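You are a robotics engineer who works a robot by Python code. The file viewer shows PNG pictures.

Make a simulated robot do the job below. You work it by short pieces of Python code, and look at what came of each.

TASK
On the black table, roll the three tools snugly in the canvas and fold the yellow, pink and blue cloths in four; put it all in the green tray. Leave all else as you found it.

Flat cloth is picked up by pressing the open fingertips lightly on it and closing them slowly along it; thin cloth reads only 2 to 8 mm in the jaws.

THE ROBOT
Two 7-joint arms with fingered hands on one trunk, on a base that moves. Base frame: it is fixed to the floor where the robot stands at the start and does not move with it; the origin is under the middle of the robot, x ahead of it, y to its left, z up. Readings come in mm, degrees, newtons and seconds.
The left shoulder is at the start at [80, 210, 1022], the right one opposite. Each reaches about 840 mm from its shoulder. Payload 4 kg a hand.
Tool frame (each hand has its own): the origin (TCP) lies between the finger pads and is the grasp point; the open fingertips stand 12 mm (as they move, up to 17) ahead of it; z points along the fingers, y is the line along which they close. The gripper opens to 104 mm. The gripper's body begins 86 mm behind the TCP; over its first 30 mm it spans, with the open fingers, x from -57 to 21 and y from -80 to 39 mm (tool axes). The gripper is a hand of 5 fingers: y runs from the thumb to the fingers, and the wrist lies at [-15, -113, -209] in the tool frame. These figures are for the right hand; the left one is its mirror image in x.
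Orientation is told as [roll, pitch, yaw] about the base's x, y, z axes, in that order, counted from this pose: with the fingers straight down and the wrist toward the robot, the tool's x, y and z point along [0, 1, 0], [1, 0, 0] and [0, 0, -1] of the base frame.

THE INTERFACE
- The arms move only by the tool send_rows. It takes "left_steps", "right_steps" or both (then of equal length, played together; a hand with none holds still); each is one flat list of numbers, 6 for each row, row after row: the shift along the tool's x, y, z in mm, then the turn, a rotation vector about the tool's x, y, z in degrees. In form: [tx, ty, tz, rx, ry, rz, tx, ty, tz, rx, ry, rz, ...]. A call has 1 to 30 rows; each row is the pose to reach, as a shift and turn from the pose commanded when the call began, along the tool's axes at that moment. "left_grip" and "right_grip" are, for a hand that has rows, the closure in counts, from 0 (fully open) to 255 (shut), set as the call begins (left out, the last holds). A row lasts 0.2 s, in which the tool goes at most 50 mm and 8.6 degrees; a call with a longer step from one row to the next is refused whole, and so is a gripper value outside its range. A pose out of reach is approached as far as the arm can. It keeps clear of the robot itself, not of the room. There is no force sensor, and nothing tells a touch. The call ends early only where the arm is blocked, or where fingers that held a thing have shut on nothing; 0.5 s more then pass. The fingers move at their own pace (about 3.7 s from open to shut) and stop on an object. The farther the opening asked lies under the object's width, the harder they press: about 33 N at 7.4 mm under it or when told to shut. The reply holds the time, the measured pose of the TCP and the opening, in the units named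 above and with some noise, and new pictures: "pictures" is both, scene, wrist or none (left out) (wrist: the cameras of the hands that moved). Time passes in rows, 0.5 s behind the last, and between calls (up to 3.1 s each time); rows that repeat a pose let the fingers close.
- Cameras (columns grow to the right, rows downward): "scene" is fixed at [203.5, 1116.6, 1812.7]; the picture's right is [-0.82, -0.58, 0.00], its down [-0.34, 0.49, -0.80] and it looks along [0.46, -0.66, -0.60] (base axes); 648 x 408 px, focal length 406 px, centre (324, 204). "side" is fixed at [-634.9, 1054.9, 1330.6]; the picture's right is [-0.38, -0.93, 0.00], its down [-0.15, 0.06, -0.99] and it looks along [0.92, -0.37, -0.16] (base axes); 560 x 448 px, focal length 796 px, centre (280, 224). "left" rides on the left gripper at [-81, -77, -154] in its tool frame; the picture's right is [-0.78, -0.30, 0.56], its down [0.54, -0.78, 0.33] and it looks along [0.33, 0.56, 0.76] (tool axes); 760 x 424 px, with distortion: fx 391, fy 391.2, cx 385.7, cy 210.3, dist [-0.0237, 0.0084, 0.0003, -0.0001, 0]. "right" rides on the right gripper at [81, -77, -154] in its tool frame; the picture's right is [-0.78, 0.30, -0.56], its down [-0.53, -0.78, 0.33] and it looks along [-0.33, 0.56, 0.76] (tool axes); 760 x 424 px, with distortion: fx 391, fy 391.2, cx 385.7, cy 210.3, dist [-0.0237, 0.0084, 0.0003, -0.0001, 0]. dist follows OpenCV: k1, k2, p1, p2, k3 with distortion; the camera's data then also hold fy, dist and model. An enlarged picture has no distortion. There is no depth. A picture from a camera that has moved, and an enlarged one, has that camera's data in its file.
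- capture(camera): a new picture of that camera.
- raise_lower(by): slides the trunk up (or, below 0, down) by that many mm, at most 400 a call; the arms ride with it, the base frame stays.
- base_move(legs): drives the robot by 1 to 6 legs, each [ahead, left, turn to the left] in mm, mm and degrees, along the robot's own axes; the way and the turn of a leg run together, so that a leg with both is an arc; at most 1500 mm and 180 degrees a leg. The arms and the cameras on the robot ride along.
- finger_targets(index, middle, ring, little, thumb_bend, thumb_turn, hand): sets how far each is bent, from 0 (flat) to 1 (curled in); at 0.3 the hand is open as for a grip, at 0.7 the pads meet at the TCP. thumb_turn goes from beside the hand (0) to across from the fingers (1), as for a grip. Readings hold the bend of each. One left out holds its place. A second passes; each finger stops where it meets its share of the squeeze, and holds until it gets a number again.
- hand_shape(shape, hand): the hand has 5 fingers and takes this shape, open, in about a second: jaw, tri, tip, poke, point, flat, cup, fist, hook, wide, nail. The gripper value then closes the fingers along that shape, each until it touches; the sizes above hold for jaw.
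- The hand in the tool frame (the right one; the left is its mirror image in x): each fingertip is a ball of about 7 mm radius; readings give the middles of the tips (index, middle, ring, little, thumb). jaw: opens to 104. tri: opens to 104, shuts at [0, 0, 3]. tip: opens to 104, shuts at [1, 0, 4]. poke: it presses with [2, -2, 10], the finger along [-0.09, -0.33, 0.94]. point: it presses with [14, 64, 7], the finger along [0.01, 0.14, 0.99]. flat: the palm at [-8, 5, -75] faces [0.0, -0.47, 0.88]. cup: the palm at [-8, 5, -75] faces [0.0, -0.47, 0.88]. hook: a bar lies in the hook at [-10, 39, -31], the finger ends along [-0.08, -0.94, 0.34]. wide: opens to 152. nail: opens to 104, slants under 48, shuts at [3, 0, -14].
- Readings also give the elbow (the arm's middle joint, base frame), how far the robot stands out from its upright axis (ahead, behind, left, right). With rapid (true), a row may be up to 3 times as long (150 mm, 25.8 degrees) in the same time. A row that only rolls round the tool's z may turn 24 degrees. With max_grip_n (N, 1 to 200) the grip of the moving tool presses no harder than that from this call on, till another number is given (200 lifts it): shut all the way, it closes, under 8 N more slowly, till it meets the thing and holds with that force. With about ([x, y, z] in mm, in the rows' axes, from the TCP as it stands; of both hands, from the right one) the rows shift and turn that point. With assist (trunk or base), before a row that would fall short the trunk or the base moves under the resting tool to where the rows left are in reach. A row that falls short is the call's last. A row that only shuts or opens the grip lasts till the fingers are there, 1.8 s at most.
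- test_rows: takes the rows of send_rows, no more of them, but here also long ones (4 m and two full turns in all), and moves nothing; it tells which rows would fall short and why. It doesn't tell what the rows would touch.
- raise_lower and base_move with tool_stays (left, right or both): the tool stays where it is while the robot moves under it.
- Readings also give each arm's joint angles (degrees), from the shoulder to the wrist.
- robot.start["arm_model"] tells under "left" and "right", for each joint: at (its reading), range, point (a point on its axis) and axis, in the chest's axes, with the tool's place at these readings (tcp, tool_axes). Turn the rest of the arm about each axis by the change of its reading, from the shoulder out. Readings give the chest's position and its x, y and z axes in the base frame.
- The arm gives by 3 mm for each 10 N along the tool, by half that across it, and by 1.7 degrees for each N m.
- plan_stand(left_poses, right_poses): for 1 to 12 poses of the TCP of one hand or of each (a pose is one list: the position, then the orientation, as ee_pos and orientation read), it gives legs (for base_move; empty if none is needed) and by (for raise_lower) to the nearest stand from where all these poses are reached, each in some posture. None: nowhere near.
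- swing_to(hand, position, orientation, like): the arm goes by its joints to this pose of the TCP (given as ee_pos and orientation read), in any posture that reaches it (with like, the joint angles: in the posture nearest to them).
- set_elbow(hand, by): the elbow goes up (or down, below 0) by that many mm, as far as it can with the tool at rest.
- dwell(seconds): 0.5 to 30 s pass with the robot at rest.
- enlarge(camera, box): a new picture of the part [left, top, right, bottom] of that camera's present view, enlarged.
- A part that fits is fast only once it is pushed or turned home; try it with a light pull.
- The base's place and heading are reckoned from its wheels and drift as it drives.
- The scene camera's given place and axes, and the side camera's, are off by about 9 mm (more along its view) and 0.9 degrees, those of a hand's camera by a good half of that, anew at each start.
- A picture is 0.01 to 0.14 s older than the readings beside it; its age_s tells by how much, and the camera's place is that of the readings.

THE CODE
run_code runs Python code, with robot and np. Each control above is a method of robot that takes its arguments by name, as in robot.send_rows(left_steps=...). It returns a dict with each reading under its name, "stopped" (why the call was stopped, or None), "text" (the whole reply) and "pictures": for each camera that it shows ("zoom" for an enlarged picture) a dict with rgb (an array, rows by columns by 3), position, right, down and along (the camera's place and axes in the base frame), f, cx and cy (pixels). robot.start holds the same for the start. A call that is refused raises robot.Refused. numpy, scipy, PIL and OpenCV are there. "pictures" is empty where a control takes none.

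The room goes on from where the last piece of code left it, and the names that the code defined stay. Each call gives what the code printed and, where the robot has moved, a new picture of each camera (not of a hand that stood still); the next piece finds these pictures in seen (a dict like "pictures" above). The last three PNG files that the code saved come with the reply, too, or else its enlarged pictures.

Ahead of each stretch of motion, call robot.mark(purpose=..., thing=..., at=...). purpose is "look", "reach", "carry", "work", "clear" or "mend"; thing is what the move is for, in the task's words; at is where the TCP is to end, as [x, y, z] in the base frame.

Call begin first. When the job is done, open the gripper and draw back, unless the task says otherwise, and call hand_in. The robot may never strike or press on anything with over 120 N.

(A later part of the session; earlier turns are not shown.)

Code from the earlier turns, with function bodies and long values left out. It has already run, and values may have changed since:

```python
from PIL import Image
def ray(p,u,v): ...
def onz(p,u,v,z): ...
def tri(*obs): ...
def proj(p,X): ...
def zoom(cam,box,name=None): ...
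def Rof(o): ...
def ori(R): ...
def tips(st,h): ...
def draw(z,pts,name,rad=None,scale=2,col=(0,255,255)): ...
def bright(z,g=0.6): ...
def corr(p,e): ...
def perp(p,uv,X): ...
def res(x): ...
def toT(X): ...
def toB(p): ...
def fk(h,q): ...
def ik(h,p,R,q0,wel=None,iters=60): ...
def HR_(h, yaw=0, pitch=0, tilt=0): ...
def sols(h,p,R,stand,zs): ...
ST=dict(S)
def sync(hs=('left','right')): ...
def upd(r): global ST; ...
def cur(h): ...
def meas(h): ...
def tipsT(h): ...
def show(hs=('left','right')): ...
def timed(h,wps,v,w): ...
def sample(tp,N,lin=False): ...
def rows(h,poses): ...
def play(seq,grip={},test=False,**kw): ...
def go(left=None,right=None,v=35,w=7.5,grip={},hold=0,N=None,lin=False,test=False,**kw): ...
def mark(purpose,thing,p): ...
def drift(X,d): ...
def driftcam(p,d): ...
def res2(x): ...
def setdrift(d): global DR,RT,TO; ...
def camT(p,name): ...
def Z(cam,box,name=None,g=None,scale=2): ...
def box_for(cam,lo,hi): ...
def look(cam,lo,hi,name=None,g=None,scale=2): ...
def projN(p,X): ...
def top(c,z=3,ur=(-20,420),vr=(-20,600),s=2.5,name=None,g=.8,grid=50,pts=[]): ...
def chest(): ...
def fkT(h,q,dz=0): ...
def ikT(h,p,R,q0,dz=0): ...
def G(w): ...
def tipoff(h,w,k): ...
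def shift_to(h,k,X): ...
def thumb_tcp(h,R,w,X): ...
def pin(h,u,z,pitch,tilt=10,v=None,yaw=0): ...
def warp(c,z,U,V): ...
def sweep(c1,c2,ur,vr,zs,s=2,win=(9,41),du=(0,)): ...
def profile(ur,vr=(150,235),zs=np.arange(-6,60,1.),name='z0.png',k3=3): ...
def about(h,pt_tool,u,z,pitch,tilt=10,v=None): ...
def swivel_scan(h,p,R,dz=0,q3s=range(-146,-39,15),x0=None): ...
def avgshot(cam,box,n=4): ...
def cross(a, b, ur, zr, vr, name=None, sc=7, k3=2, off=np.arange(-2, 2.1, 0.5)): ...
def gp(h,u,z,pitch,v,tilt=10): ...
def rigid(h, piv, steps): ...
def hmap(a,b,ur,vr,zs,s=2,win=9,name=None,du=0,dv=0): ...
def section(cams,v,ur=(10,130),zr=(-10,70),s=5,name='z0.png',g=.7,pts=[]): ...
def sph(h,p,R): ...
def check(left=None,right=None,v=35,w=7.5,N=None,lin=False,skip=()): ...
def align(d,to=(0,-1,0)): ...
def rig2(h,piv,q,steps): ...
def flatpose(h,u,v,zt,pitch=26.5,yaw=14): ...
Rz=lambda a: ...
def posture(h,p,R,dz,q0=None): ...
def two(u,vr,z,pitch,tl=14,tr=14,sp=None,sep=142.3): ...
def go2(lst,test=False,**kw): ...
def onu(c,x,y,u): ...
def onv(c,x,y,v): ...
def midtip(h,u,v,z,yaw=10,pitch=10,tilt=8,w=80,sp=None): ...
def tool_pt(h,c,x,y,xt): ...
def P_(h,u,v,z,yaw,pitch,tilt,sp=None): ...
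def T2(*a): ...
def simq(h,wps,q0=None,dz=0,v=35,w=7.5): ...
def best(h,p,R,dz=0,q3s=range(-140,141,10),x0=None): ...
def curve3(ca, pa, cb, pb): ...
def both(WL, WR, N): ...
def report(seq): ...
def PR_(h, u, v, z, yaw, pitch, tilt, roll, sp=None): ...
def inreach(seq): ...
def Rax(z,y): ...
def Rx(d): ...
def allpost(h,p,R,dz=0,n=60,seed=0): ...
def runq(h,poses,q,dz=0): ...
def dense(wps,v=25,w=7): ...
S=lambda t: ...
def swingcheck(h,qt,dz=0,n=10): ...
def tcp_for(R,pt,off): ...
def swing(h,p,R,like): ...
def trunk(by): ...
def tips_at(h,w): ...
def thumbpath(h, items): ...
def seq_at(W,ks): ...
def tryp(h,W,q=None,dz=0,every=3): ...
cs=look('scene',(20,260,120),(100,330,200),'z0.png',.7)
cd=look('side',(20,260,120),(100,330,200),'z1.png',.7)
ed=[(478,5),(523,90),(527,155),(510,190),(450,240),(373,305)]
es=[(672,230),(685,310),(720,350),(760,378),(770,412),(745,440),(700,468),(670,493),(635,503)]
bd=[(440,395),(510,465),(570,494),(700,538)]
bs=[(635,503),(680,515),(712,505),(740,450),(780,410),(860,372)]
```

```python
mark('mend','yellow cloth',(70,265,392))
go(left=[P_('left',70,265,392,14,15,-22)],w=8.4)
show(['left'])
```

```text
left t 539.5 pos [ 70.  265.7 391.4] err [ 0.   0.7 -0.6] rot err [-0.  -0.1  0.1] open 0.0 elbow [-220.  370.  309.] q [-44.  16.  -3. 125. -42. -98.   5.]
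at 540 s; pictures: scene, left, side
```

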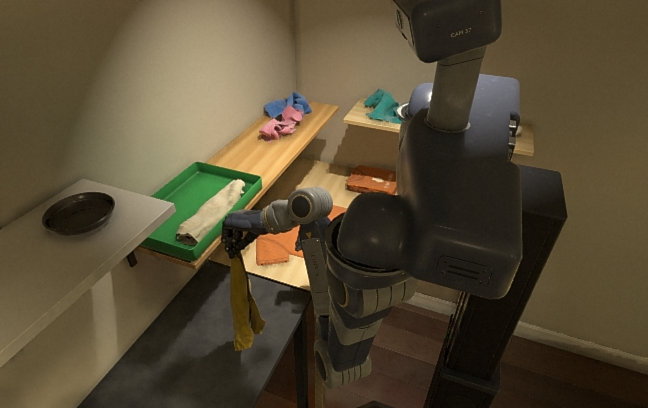

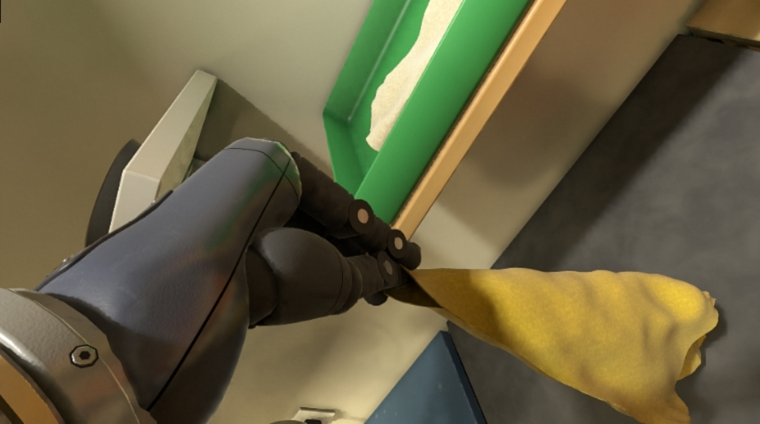

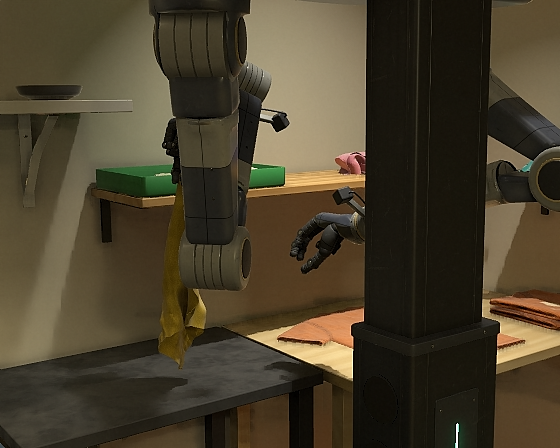

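```python
cs=look('scene',(-20,170,20),(160,380,300),'z0.png',.7)
cd=look('side',(-20,170,20),(160,380,300),'z1.png',.7)
cl=Z('left',(200,150,660,424),'z2.png',.8)
```

```text
at 541 s; pictures: z0.png, z1.png, z2.png
```

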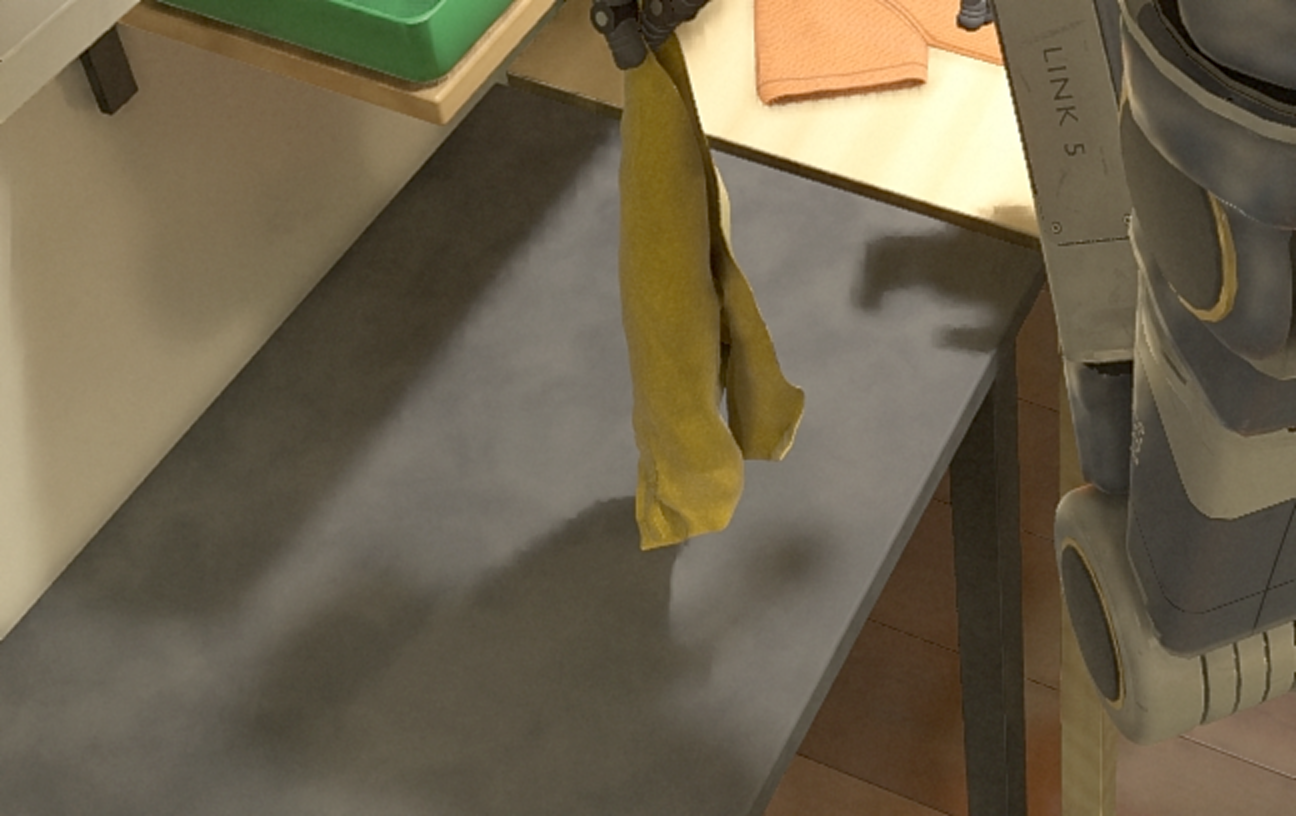

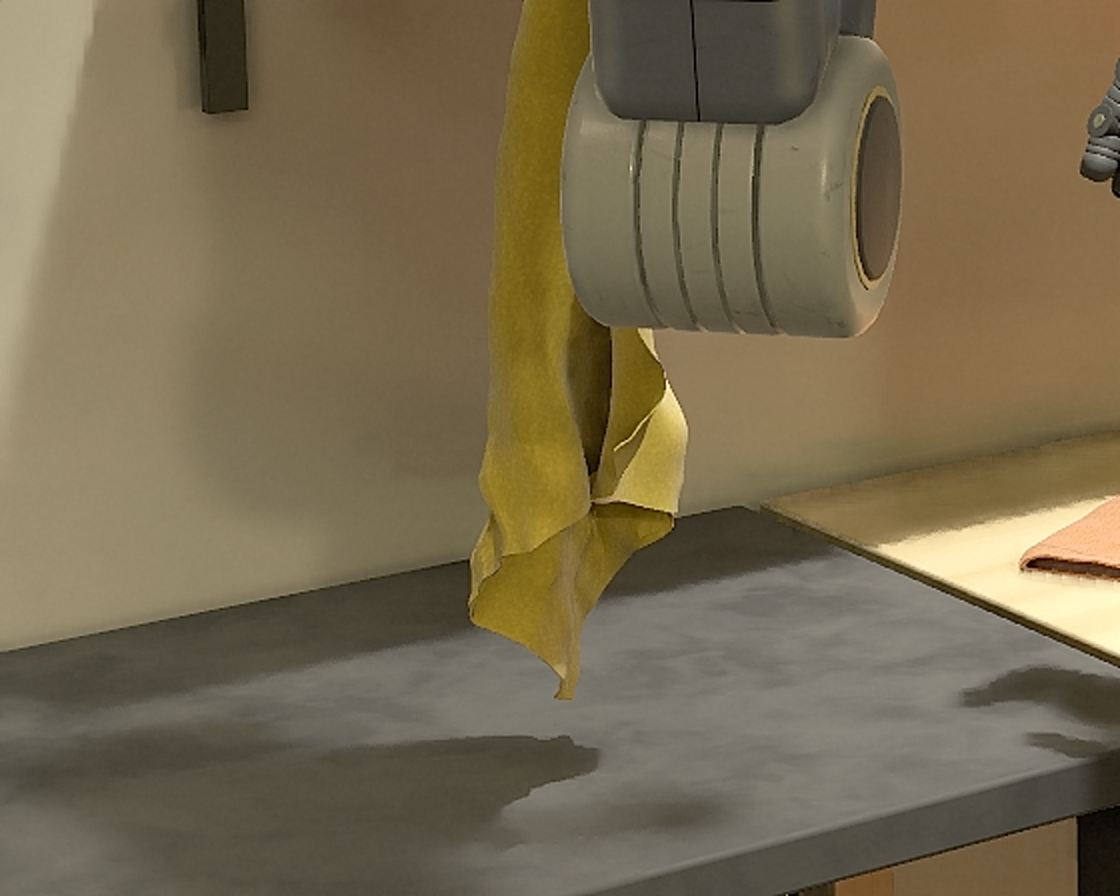

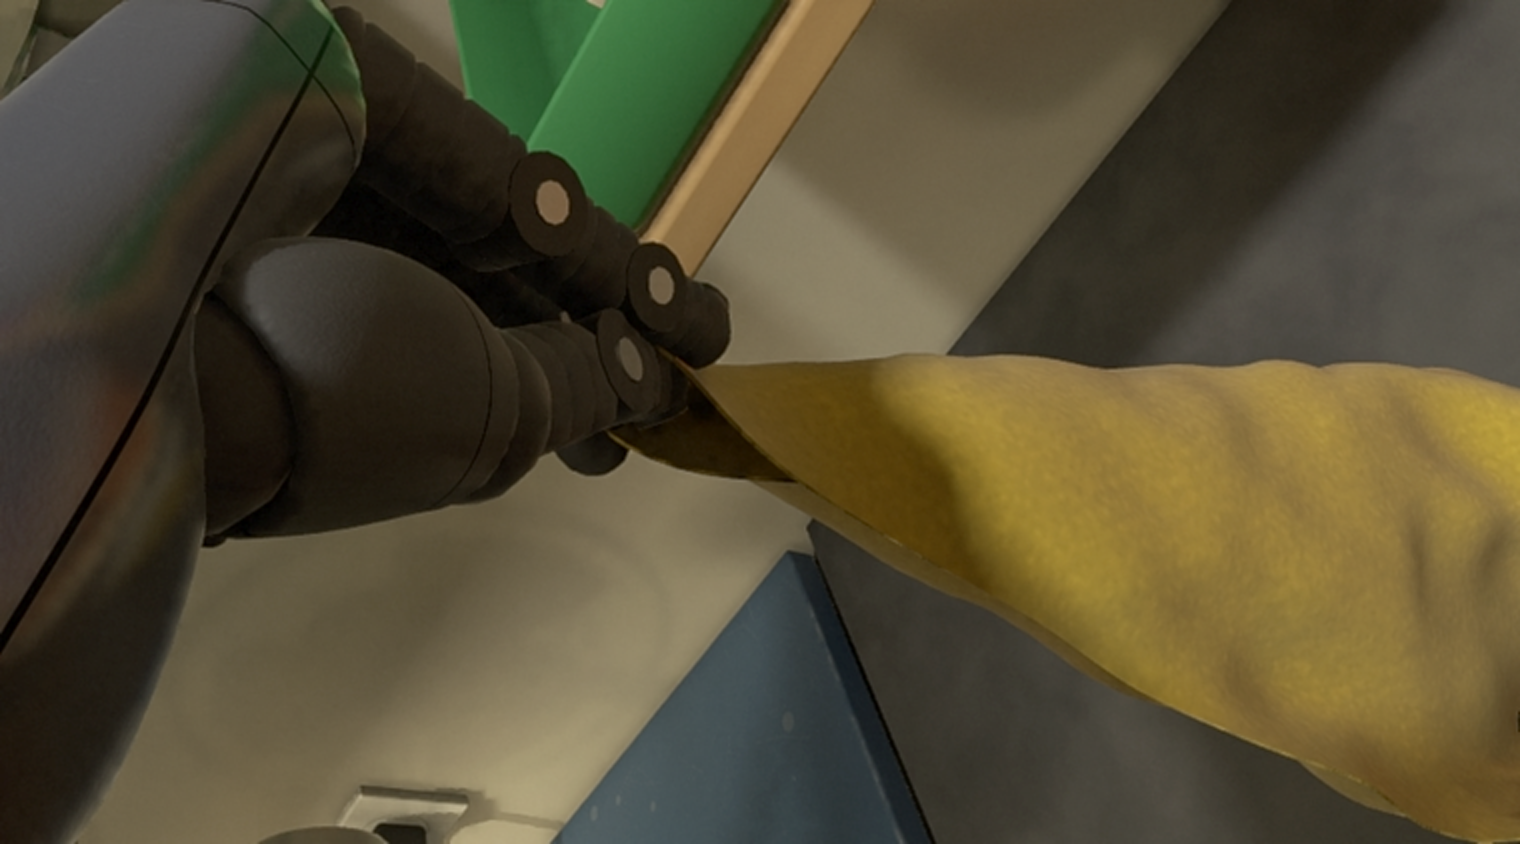

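```python
print(T2((cs,780,461),(cd,592,503)))
cs=look('scene',(-10,220,90),(90,320,230),'z0.png',.7)
cd=look('side',(-10,220,90),(90,320,230),'z1.png',.7)
cl=Z('left',(540,260,760,424),'z2.png',.8)
```

```text
(array([ 22.8, 282.9, 139.3]), [5.5, 5.5])
at 541 s; pictures: z0.png, z1.png, z2.png
```

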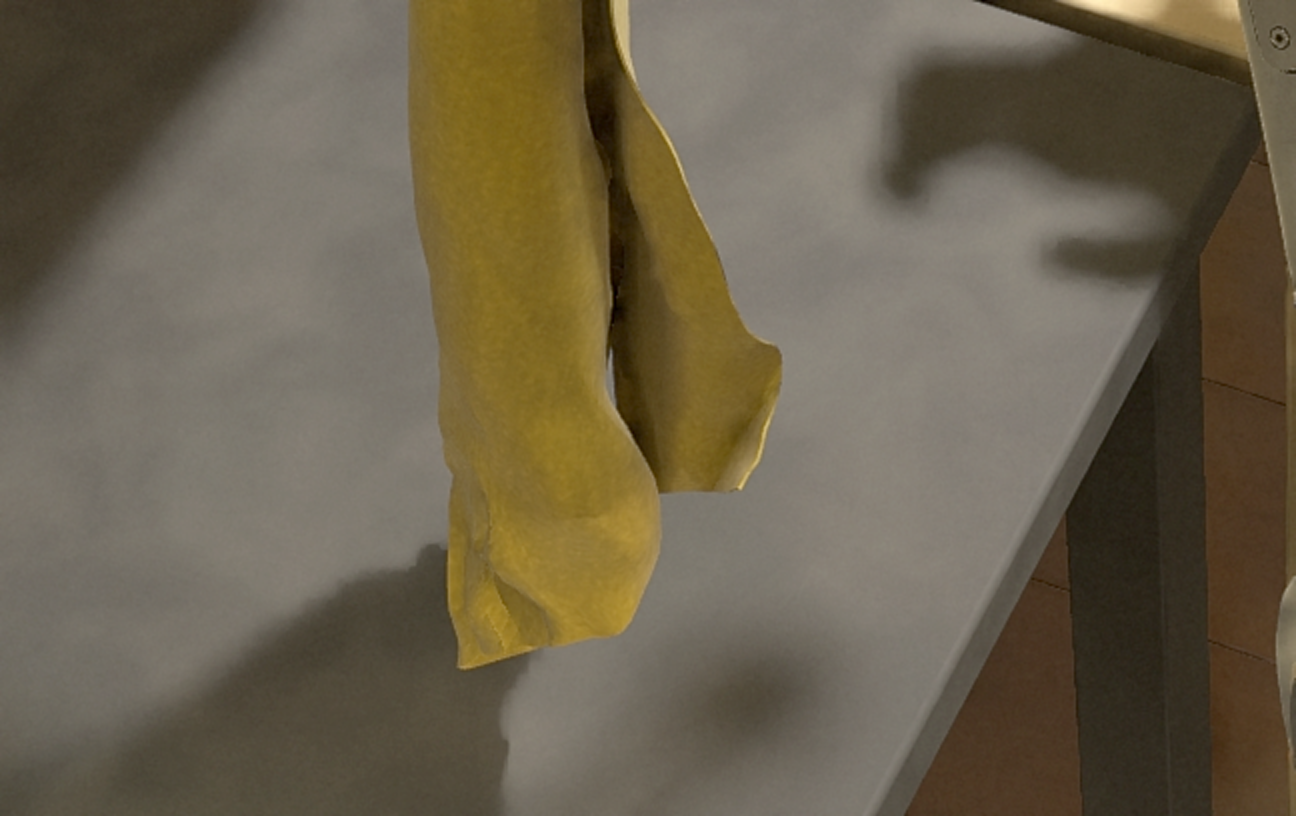

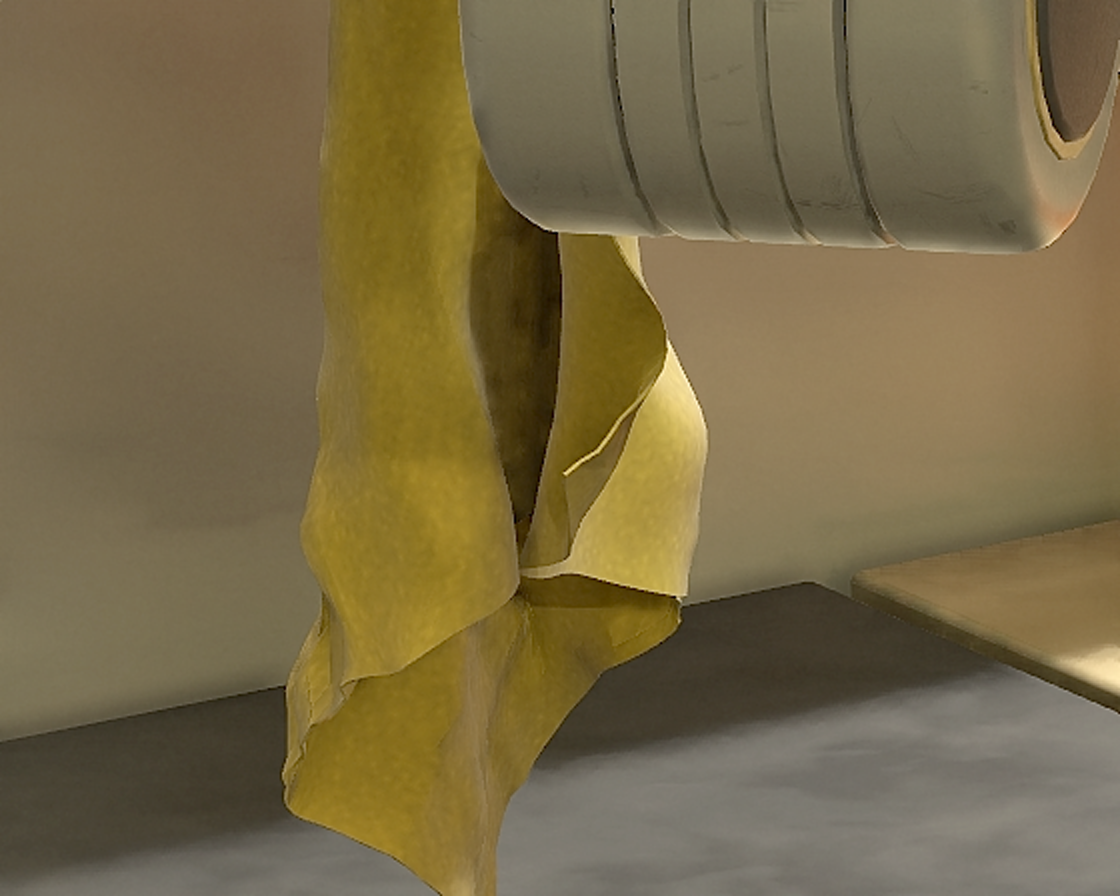

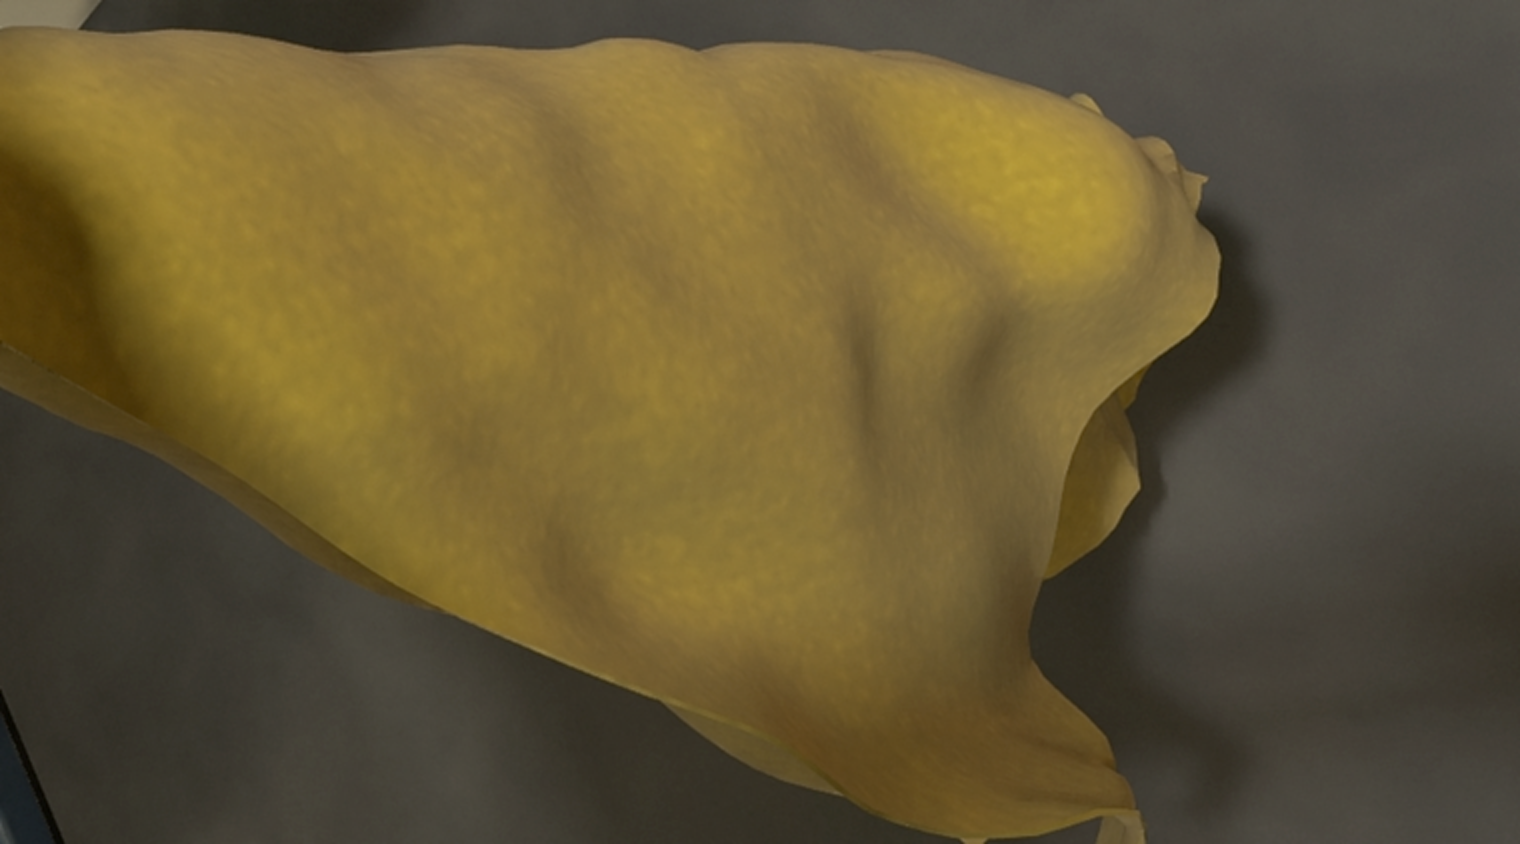

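```python
print('corner',T2((cd,565,473),(cs,740,490)))
ed=[(620,240),(660,320),(665,365),(635,405),(600,450),(565,473)]
es=[(630,75),(680,165),(730,300),(750,335),(780,350),(778,400),(760,455),(740,490)]
for x in curve3(cd,ed,cs,es): print('e',x)
bd=[(565,473),(569,520),(570,558),(545,570),(522,572)]
bs=[(740,490),(700,491),(660,491),(620,491)]
for x in curve3(cd,bd,cs,bs): print('b',x)
cr=Z('right',(0,100,300,424),'z0.png',.9)
```

```text
corner (array([ 12.5, 284.5, 159.6]), [0.2, 0.2])
e [17.8, 268.3, 201.5, 0.0]
e [27.5, 254.5, 181.8, 0.0]
e [12.9, 261.8, 177.1, 0.1]
e [10.6, 269.8, 171.0, 0.1]
e [11.3, 277.4, 163.3, 0.0]
e [12.5, 284.3, 159.7, 0.0]
b [12.5, 284.5, 159.6, 0.2]
b [20.9, 279.0, 147.8, 0.0]
b [29.0, 274.5, 137.6, 0.0]
b [38.3, 274.9, 133.2, 0.0]
b [45.0, 276.3, 131.4, 0.0]
at 541 s; pictures: z0.png
```

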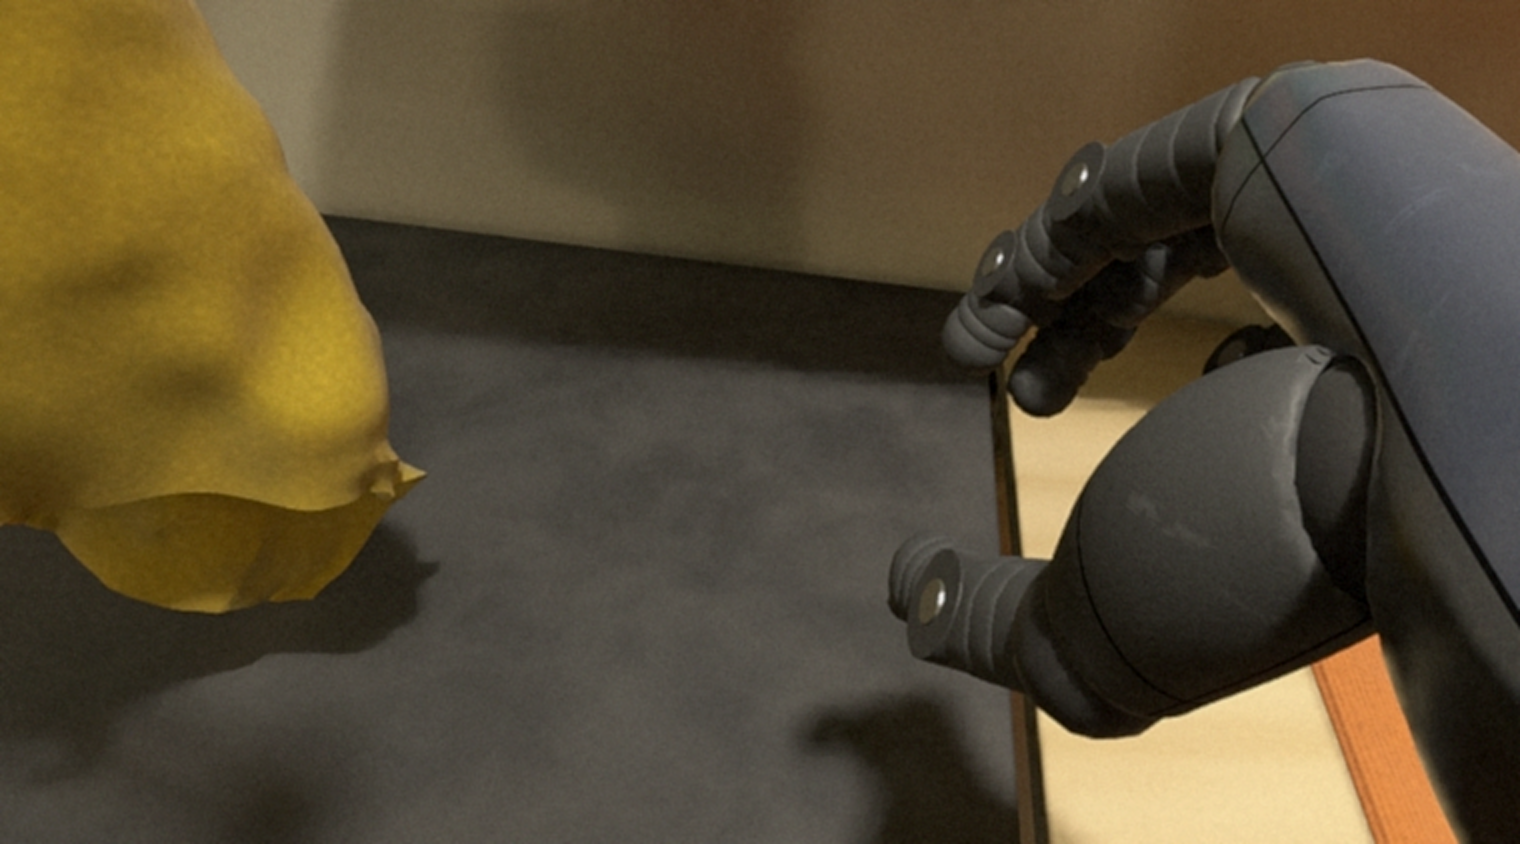

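```python
for u,v,z in ((100,150,378),(115,130,375)):
  for y,p_,t in ((14,15,-35),(0,15,-30),(-15,20,-25),(-30,25,-22),(-45,35,-22),(-55,45,-22)):
    W=[P_('left',u,v,z,y,p_,t)];o,mm,me=tryp('left',W);print((u,v,z),(y,p_,t),mm,me,o[-1][1],fkT('left',np.array(o[-1][1]))[2][3].round(),end=' ');check(left=W)
for v in (120,160):
  for y,p_,t in ((-90,0,80),(-70,10,75),(-50,15,70)):
    W=[P_('right',50,v,150,y,p_,t)];o,mm,me=tryp('right',W);print(v,(y,p_,t),mm,me,o[-1][1],fkT('right',np.array(o[-1][1]))[2][3].round())
```

```text
(100, 150, 378) (14, 15, -35) 16 0.0 [-53.0, 32.0, -10.0, 92.0, -56.0, -99.0, 17.0] [-178.  301.  338.] rows 4 {'l tray': (33, 3, 12)}
(100, 150, 378) (0, 15, -30) 9 0.0 [-55.0, 38.0, -7.0, 85.0, -58.0, -106.0, 28.0] [-167.  275.  354.] rows 4 {'l tray': (31, 3, 12)}
(100, 150, 378) (-15, 20, -25) 4 0.0 [-57.0, 41.0, -6.0, 77.0, -64.0, -111.0, 42.0] [-165.  261.  364.] rows 5 {'l tray': (32, 4, 12)}
(100, 150, 378) (-30, 25, -22) 2 0.0 [-64.0, 47.0, 7.0, 65.0, -77.0, -113.0, 54.0] [-178.  226.  384.] rows 7 {'l tray': (33, 6, 12)}
(100, 150, 378) (-45, 35, -22) 2 0.0 [-72.0, 57.0, 33.0, 44.0, -104.0, -113.0, 71.0] [-201.  178.  425.] rows 9 {'l tray': (36, 8, 12)}
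(100, 150, 378) (-55, 45, -22) 2 7.4 [-73.0, 74.0, 94.0, 26.0, -162.0, -113.0, 95.0] [-199.  130.  521.] rows 10 {'l shelf': (36, 9, 0), 'l tray': (8, 9, 0)}
(115, 130, 375) (14, 15, -35) 17 0.0 [-54.0, 36.0, -9.0, 86.0, -55.0, -98.0, 20.0] [-169.  285.  349.] rows 5 {'l shelf': (36, 4, 12), 'l tray': (18, 4, 12)}
(115, 130, 375) (0, 15, -30) 10 0.0 [-55.0, 41.0, -7.0, 78.0, -57.0, -105.0, 30.0] [-160.  265.  364.] rows 5 {'l shelf': (35, 4, 12), 'l tray': (16, 4, 12)}
(115, 130, 375) (-15, 20, -25) 6 0.0 [-57.0, 45.0, -6.0, 70.0, -62.0, -109.0, 45.0] [-156.  248.  377.] rows 5 {'l shelf': (37, 4, 12), 'l tray': (17, 4, 12)}
(115, 130, 375) (-30, 25, -22) 2 0.0 [-62.0, 51.0, 3.0, 57.0, -72.0, -113.0, 58.0] [-163.  217.  399.] rows 7 {'l shelf': (38, 6, 12), 'l tray': (18, 6, 12)}
(115, 130, 375) (-45, 35, -22) 2 0.0 [-69.0, 64.0, 36.0, 32.0, -105.0, -113.0, 78.0] [-182.  163.  457.] rows 9 {'l shelf': (41, 8, 12), 'l tray': (21, 8, 12)}
(115, 130, 375) (-55, 45, -22) 2 19.5 [-70.0, 75.0, 94.0, 21.0, -162.0, -113.0, 96.0] [-184.  133.  527.] rows 10 {'l shelf': (28, 9, 0), 'l tray': (8, 9, 0)}
120 (-90, 0, 80) 19 0.0 [60.0, -36.0, -60.0, 58.0, 35.0, 66.0, 37.0] [-372.  142.  366.]
120 (-70, 10, 75) 19 0.0 [33.0, -30.0, -44.0, 69.0, 34.0, 52.0, 31.0] [-408.   67.  350.]
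120 (-50, 15, 70) 20 0.0 [2.0, -27.0, -20.0, 77.0, 30.0, 38.0, 34.0] [-416.  -11.  343.]
160 (-90, 0, 80) 19 0.0 [68.0, -38.0, -65.0, 51.0, 30.0, 71.0, 38.0] [-353.  161.  371.]
160 (-70, 10, 75) 19 0.0 [43.0, -32.0, -53.0, 64.0, 31.0, 56.0, 30.0] [-399.   94.  354.]
160 (-50, 15, 70) 20 0.0 [13.0, -26.0, -33.0, 74.0, 30.0, 40.0, 29.0] [-409.   13.  340.]
at 541 s; pictures: none, as the robot has not moved
```

```python
WL=[P_('left',82,205,386,5,15,-27),P_('left',95,140,381,-5,15,-30)]
WR=[P_('right',-35,75,200,-48,15,57),P_('right',-45,115,165,-78,5,78)]
seq=seq_at({'left':WL,'right':WR},[6,12]);report(seq);print(inreach(seq))
for h in seq:
    m=runq(h,seq[h],np.array(ST[h+'_joint angles'],float));print(h,m[:4],m[4][-1].round())
mark('mend','yellow cloth',(-45,115,165))
play(seq,grip={'right':G(36)})
show(['left','right'])
```

```text
rows 12 span 252 272 {'ltray': (36, 11, 12)}
True
left (4, np.float64(0.0), 269, 4) [ -57.   42.   -7.   79.  -60. -110.   32.]
right (14, np.float64(0.0), 48, 6) [ 28. -43. -38.  72.  31.  64.  39.]
left t 544.7 pos [ 95.1 140.4 380.3] err [ 0.1  0.4 -0.7] rot err [-0.1  0.2 -0.1] open 0.0 elbow [-173.  256.  365.] q [ -60.   42.   -2.   79.  -63. -108.   31.]
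right t 544.7 pos [-44.7 114.2 165.1] err [ 0.3 -0.8  0.1] rot err [-0.   0.2  0.1] open 35.8 elbow [-460.   61.  385.] q [ 23. -41. -39.  73.  39.  66.  35.]
at 545 s; pictures: scene, right, left, side
```

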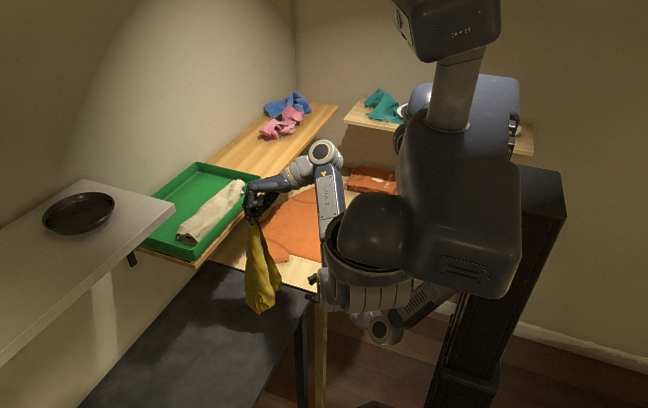

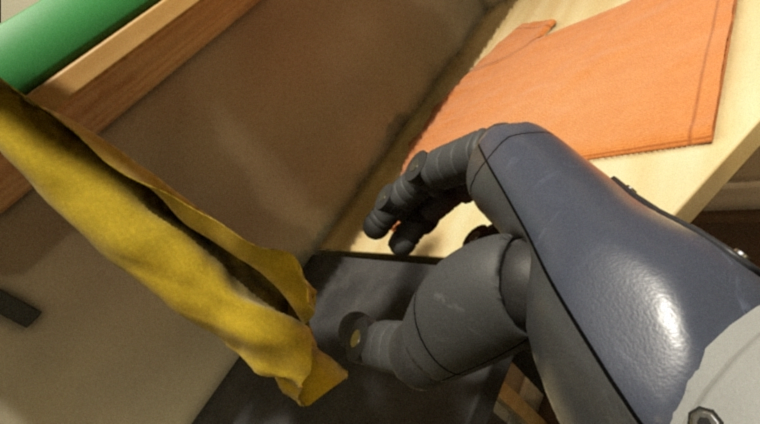

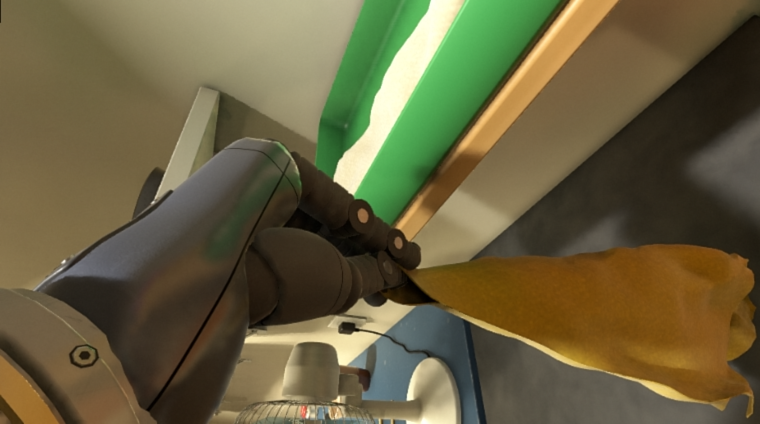

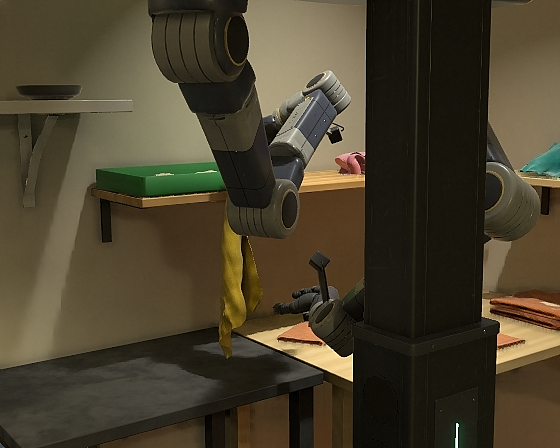

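```python
cs=look('scene',(-10,90,80),(110,220,230),'z0.png',.7)
cd=look('side',(-10,90,80),(110,220,230),'z1.png',.7)
cr=Z('right',(60,100,460,424),'z2.png',.8)
```

```text
at 547 s; pictures: z0.png, z1.png, z2.png
```

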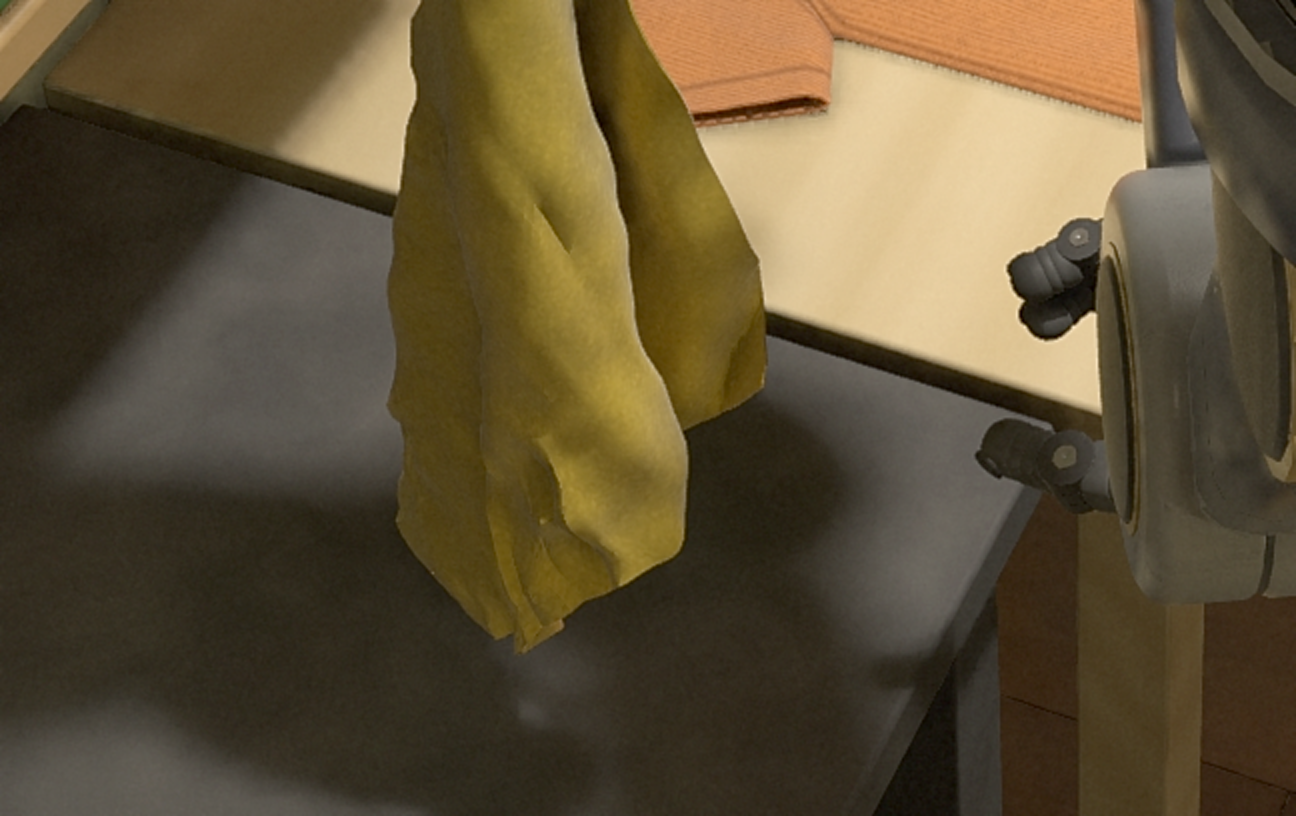

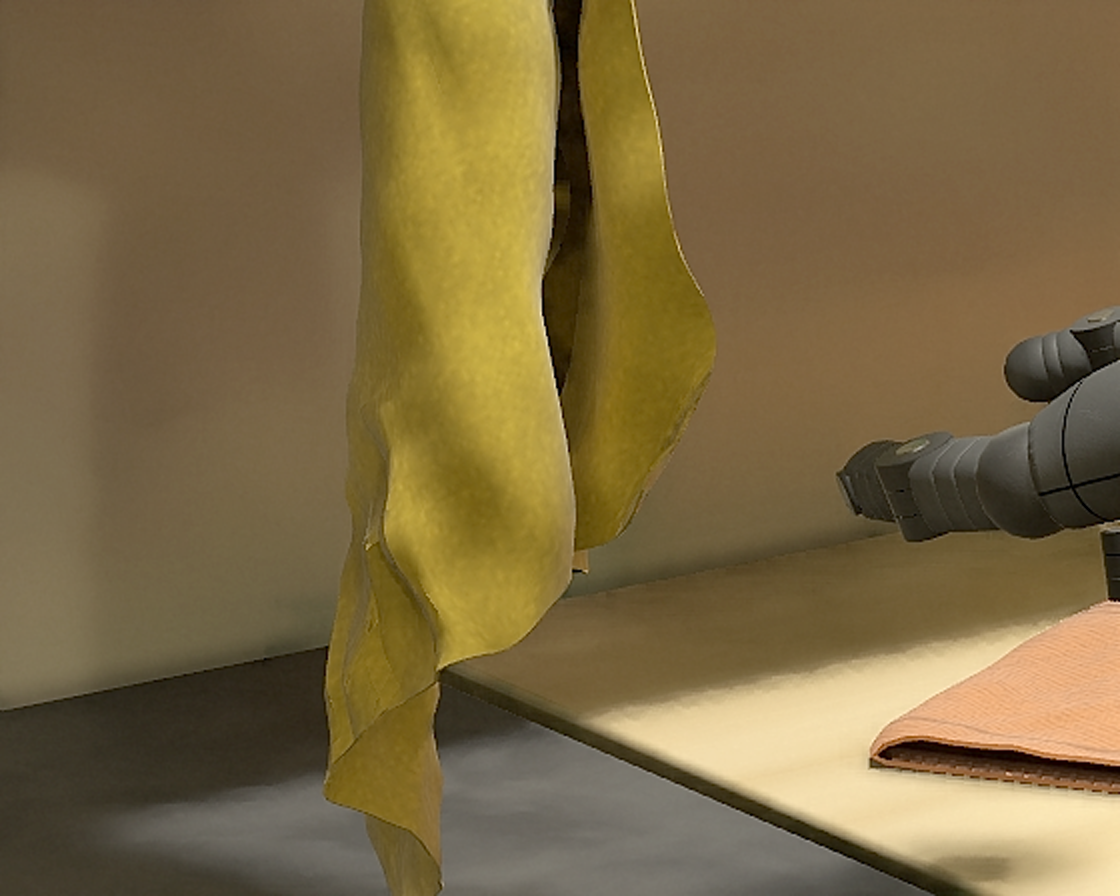

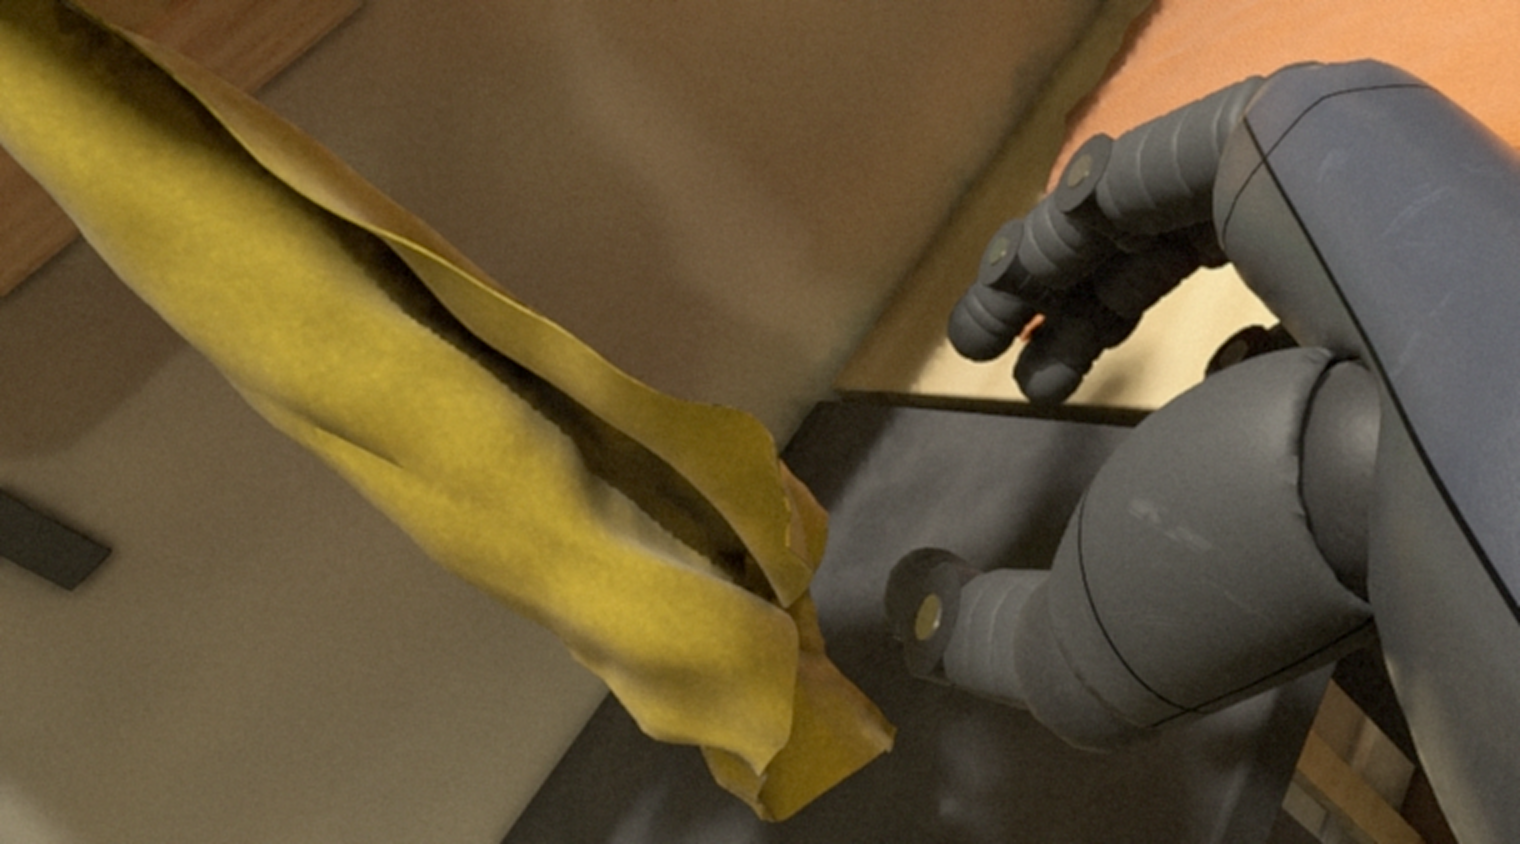

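```python
print(T2((cs,765,385),(cd,640,492)),T2((cs,765,385),(cr,800,560)))
cr=Z('right',(240,230,400,340),'z2.png',.7)
cl=Z('left',(620,330,760,424),'z1.png',.7)
cd=look('side',(20,110,110),(70,170,190),None)
cs=look('scene',(20,110,110),(70,170,190),None)
a=draw(bright(cd,.7),[],None);b=draw(bright(cs,.7),[],None)
Image.fromarray(np.hstack([a[:816,200:920],b[:816,300:1050]])).save('z0.png')
```

```text
(array([ 33.4, 139.3, 144.7]), [6.3, 6.3]) (array([ 30.1, 136.5, 147.4]), [1.8, 1.8])
at 548 s; pictures: z2.png, z1.png, z0.png
```

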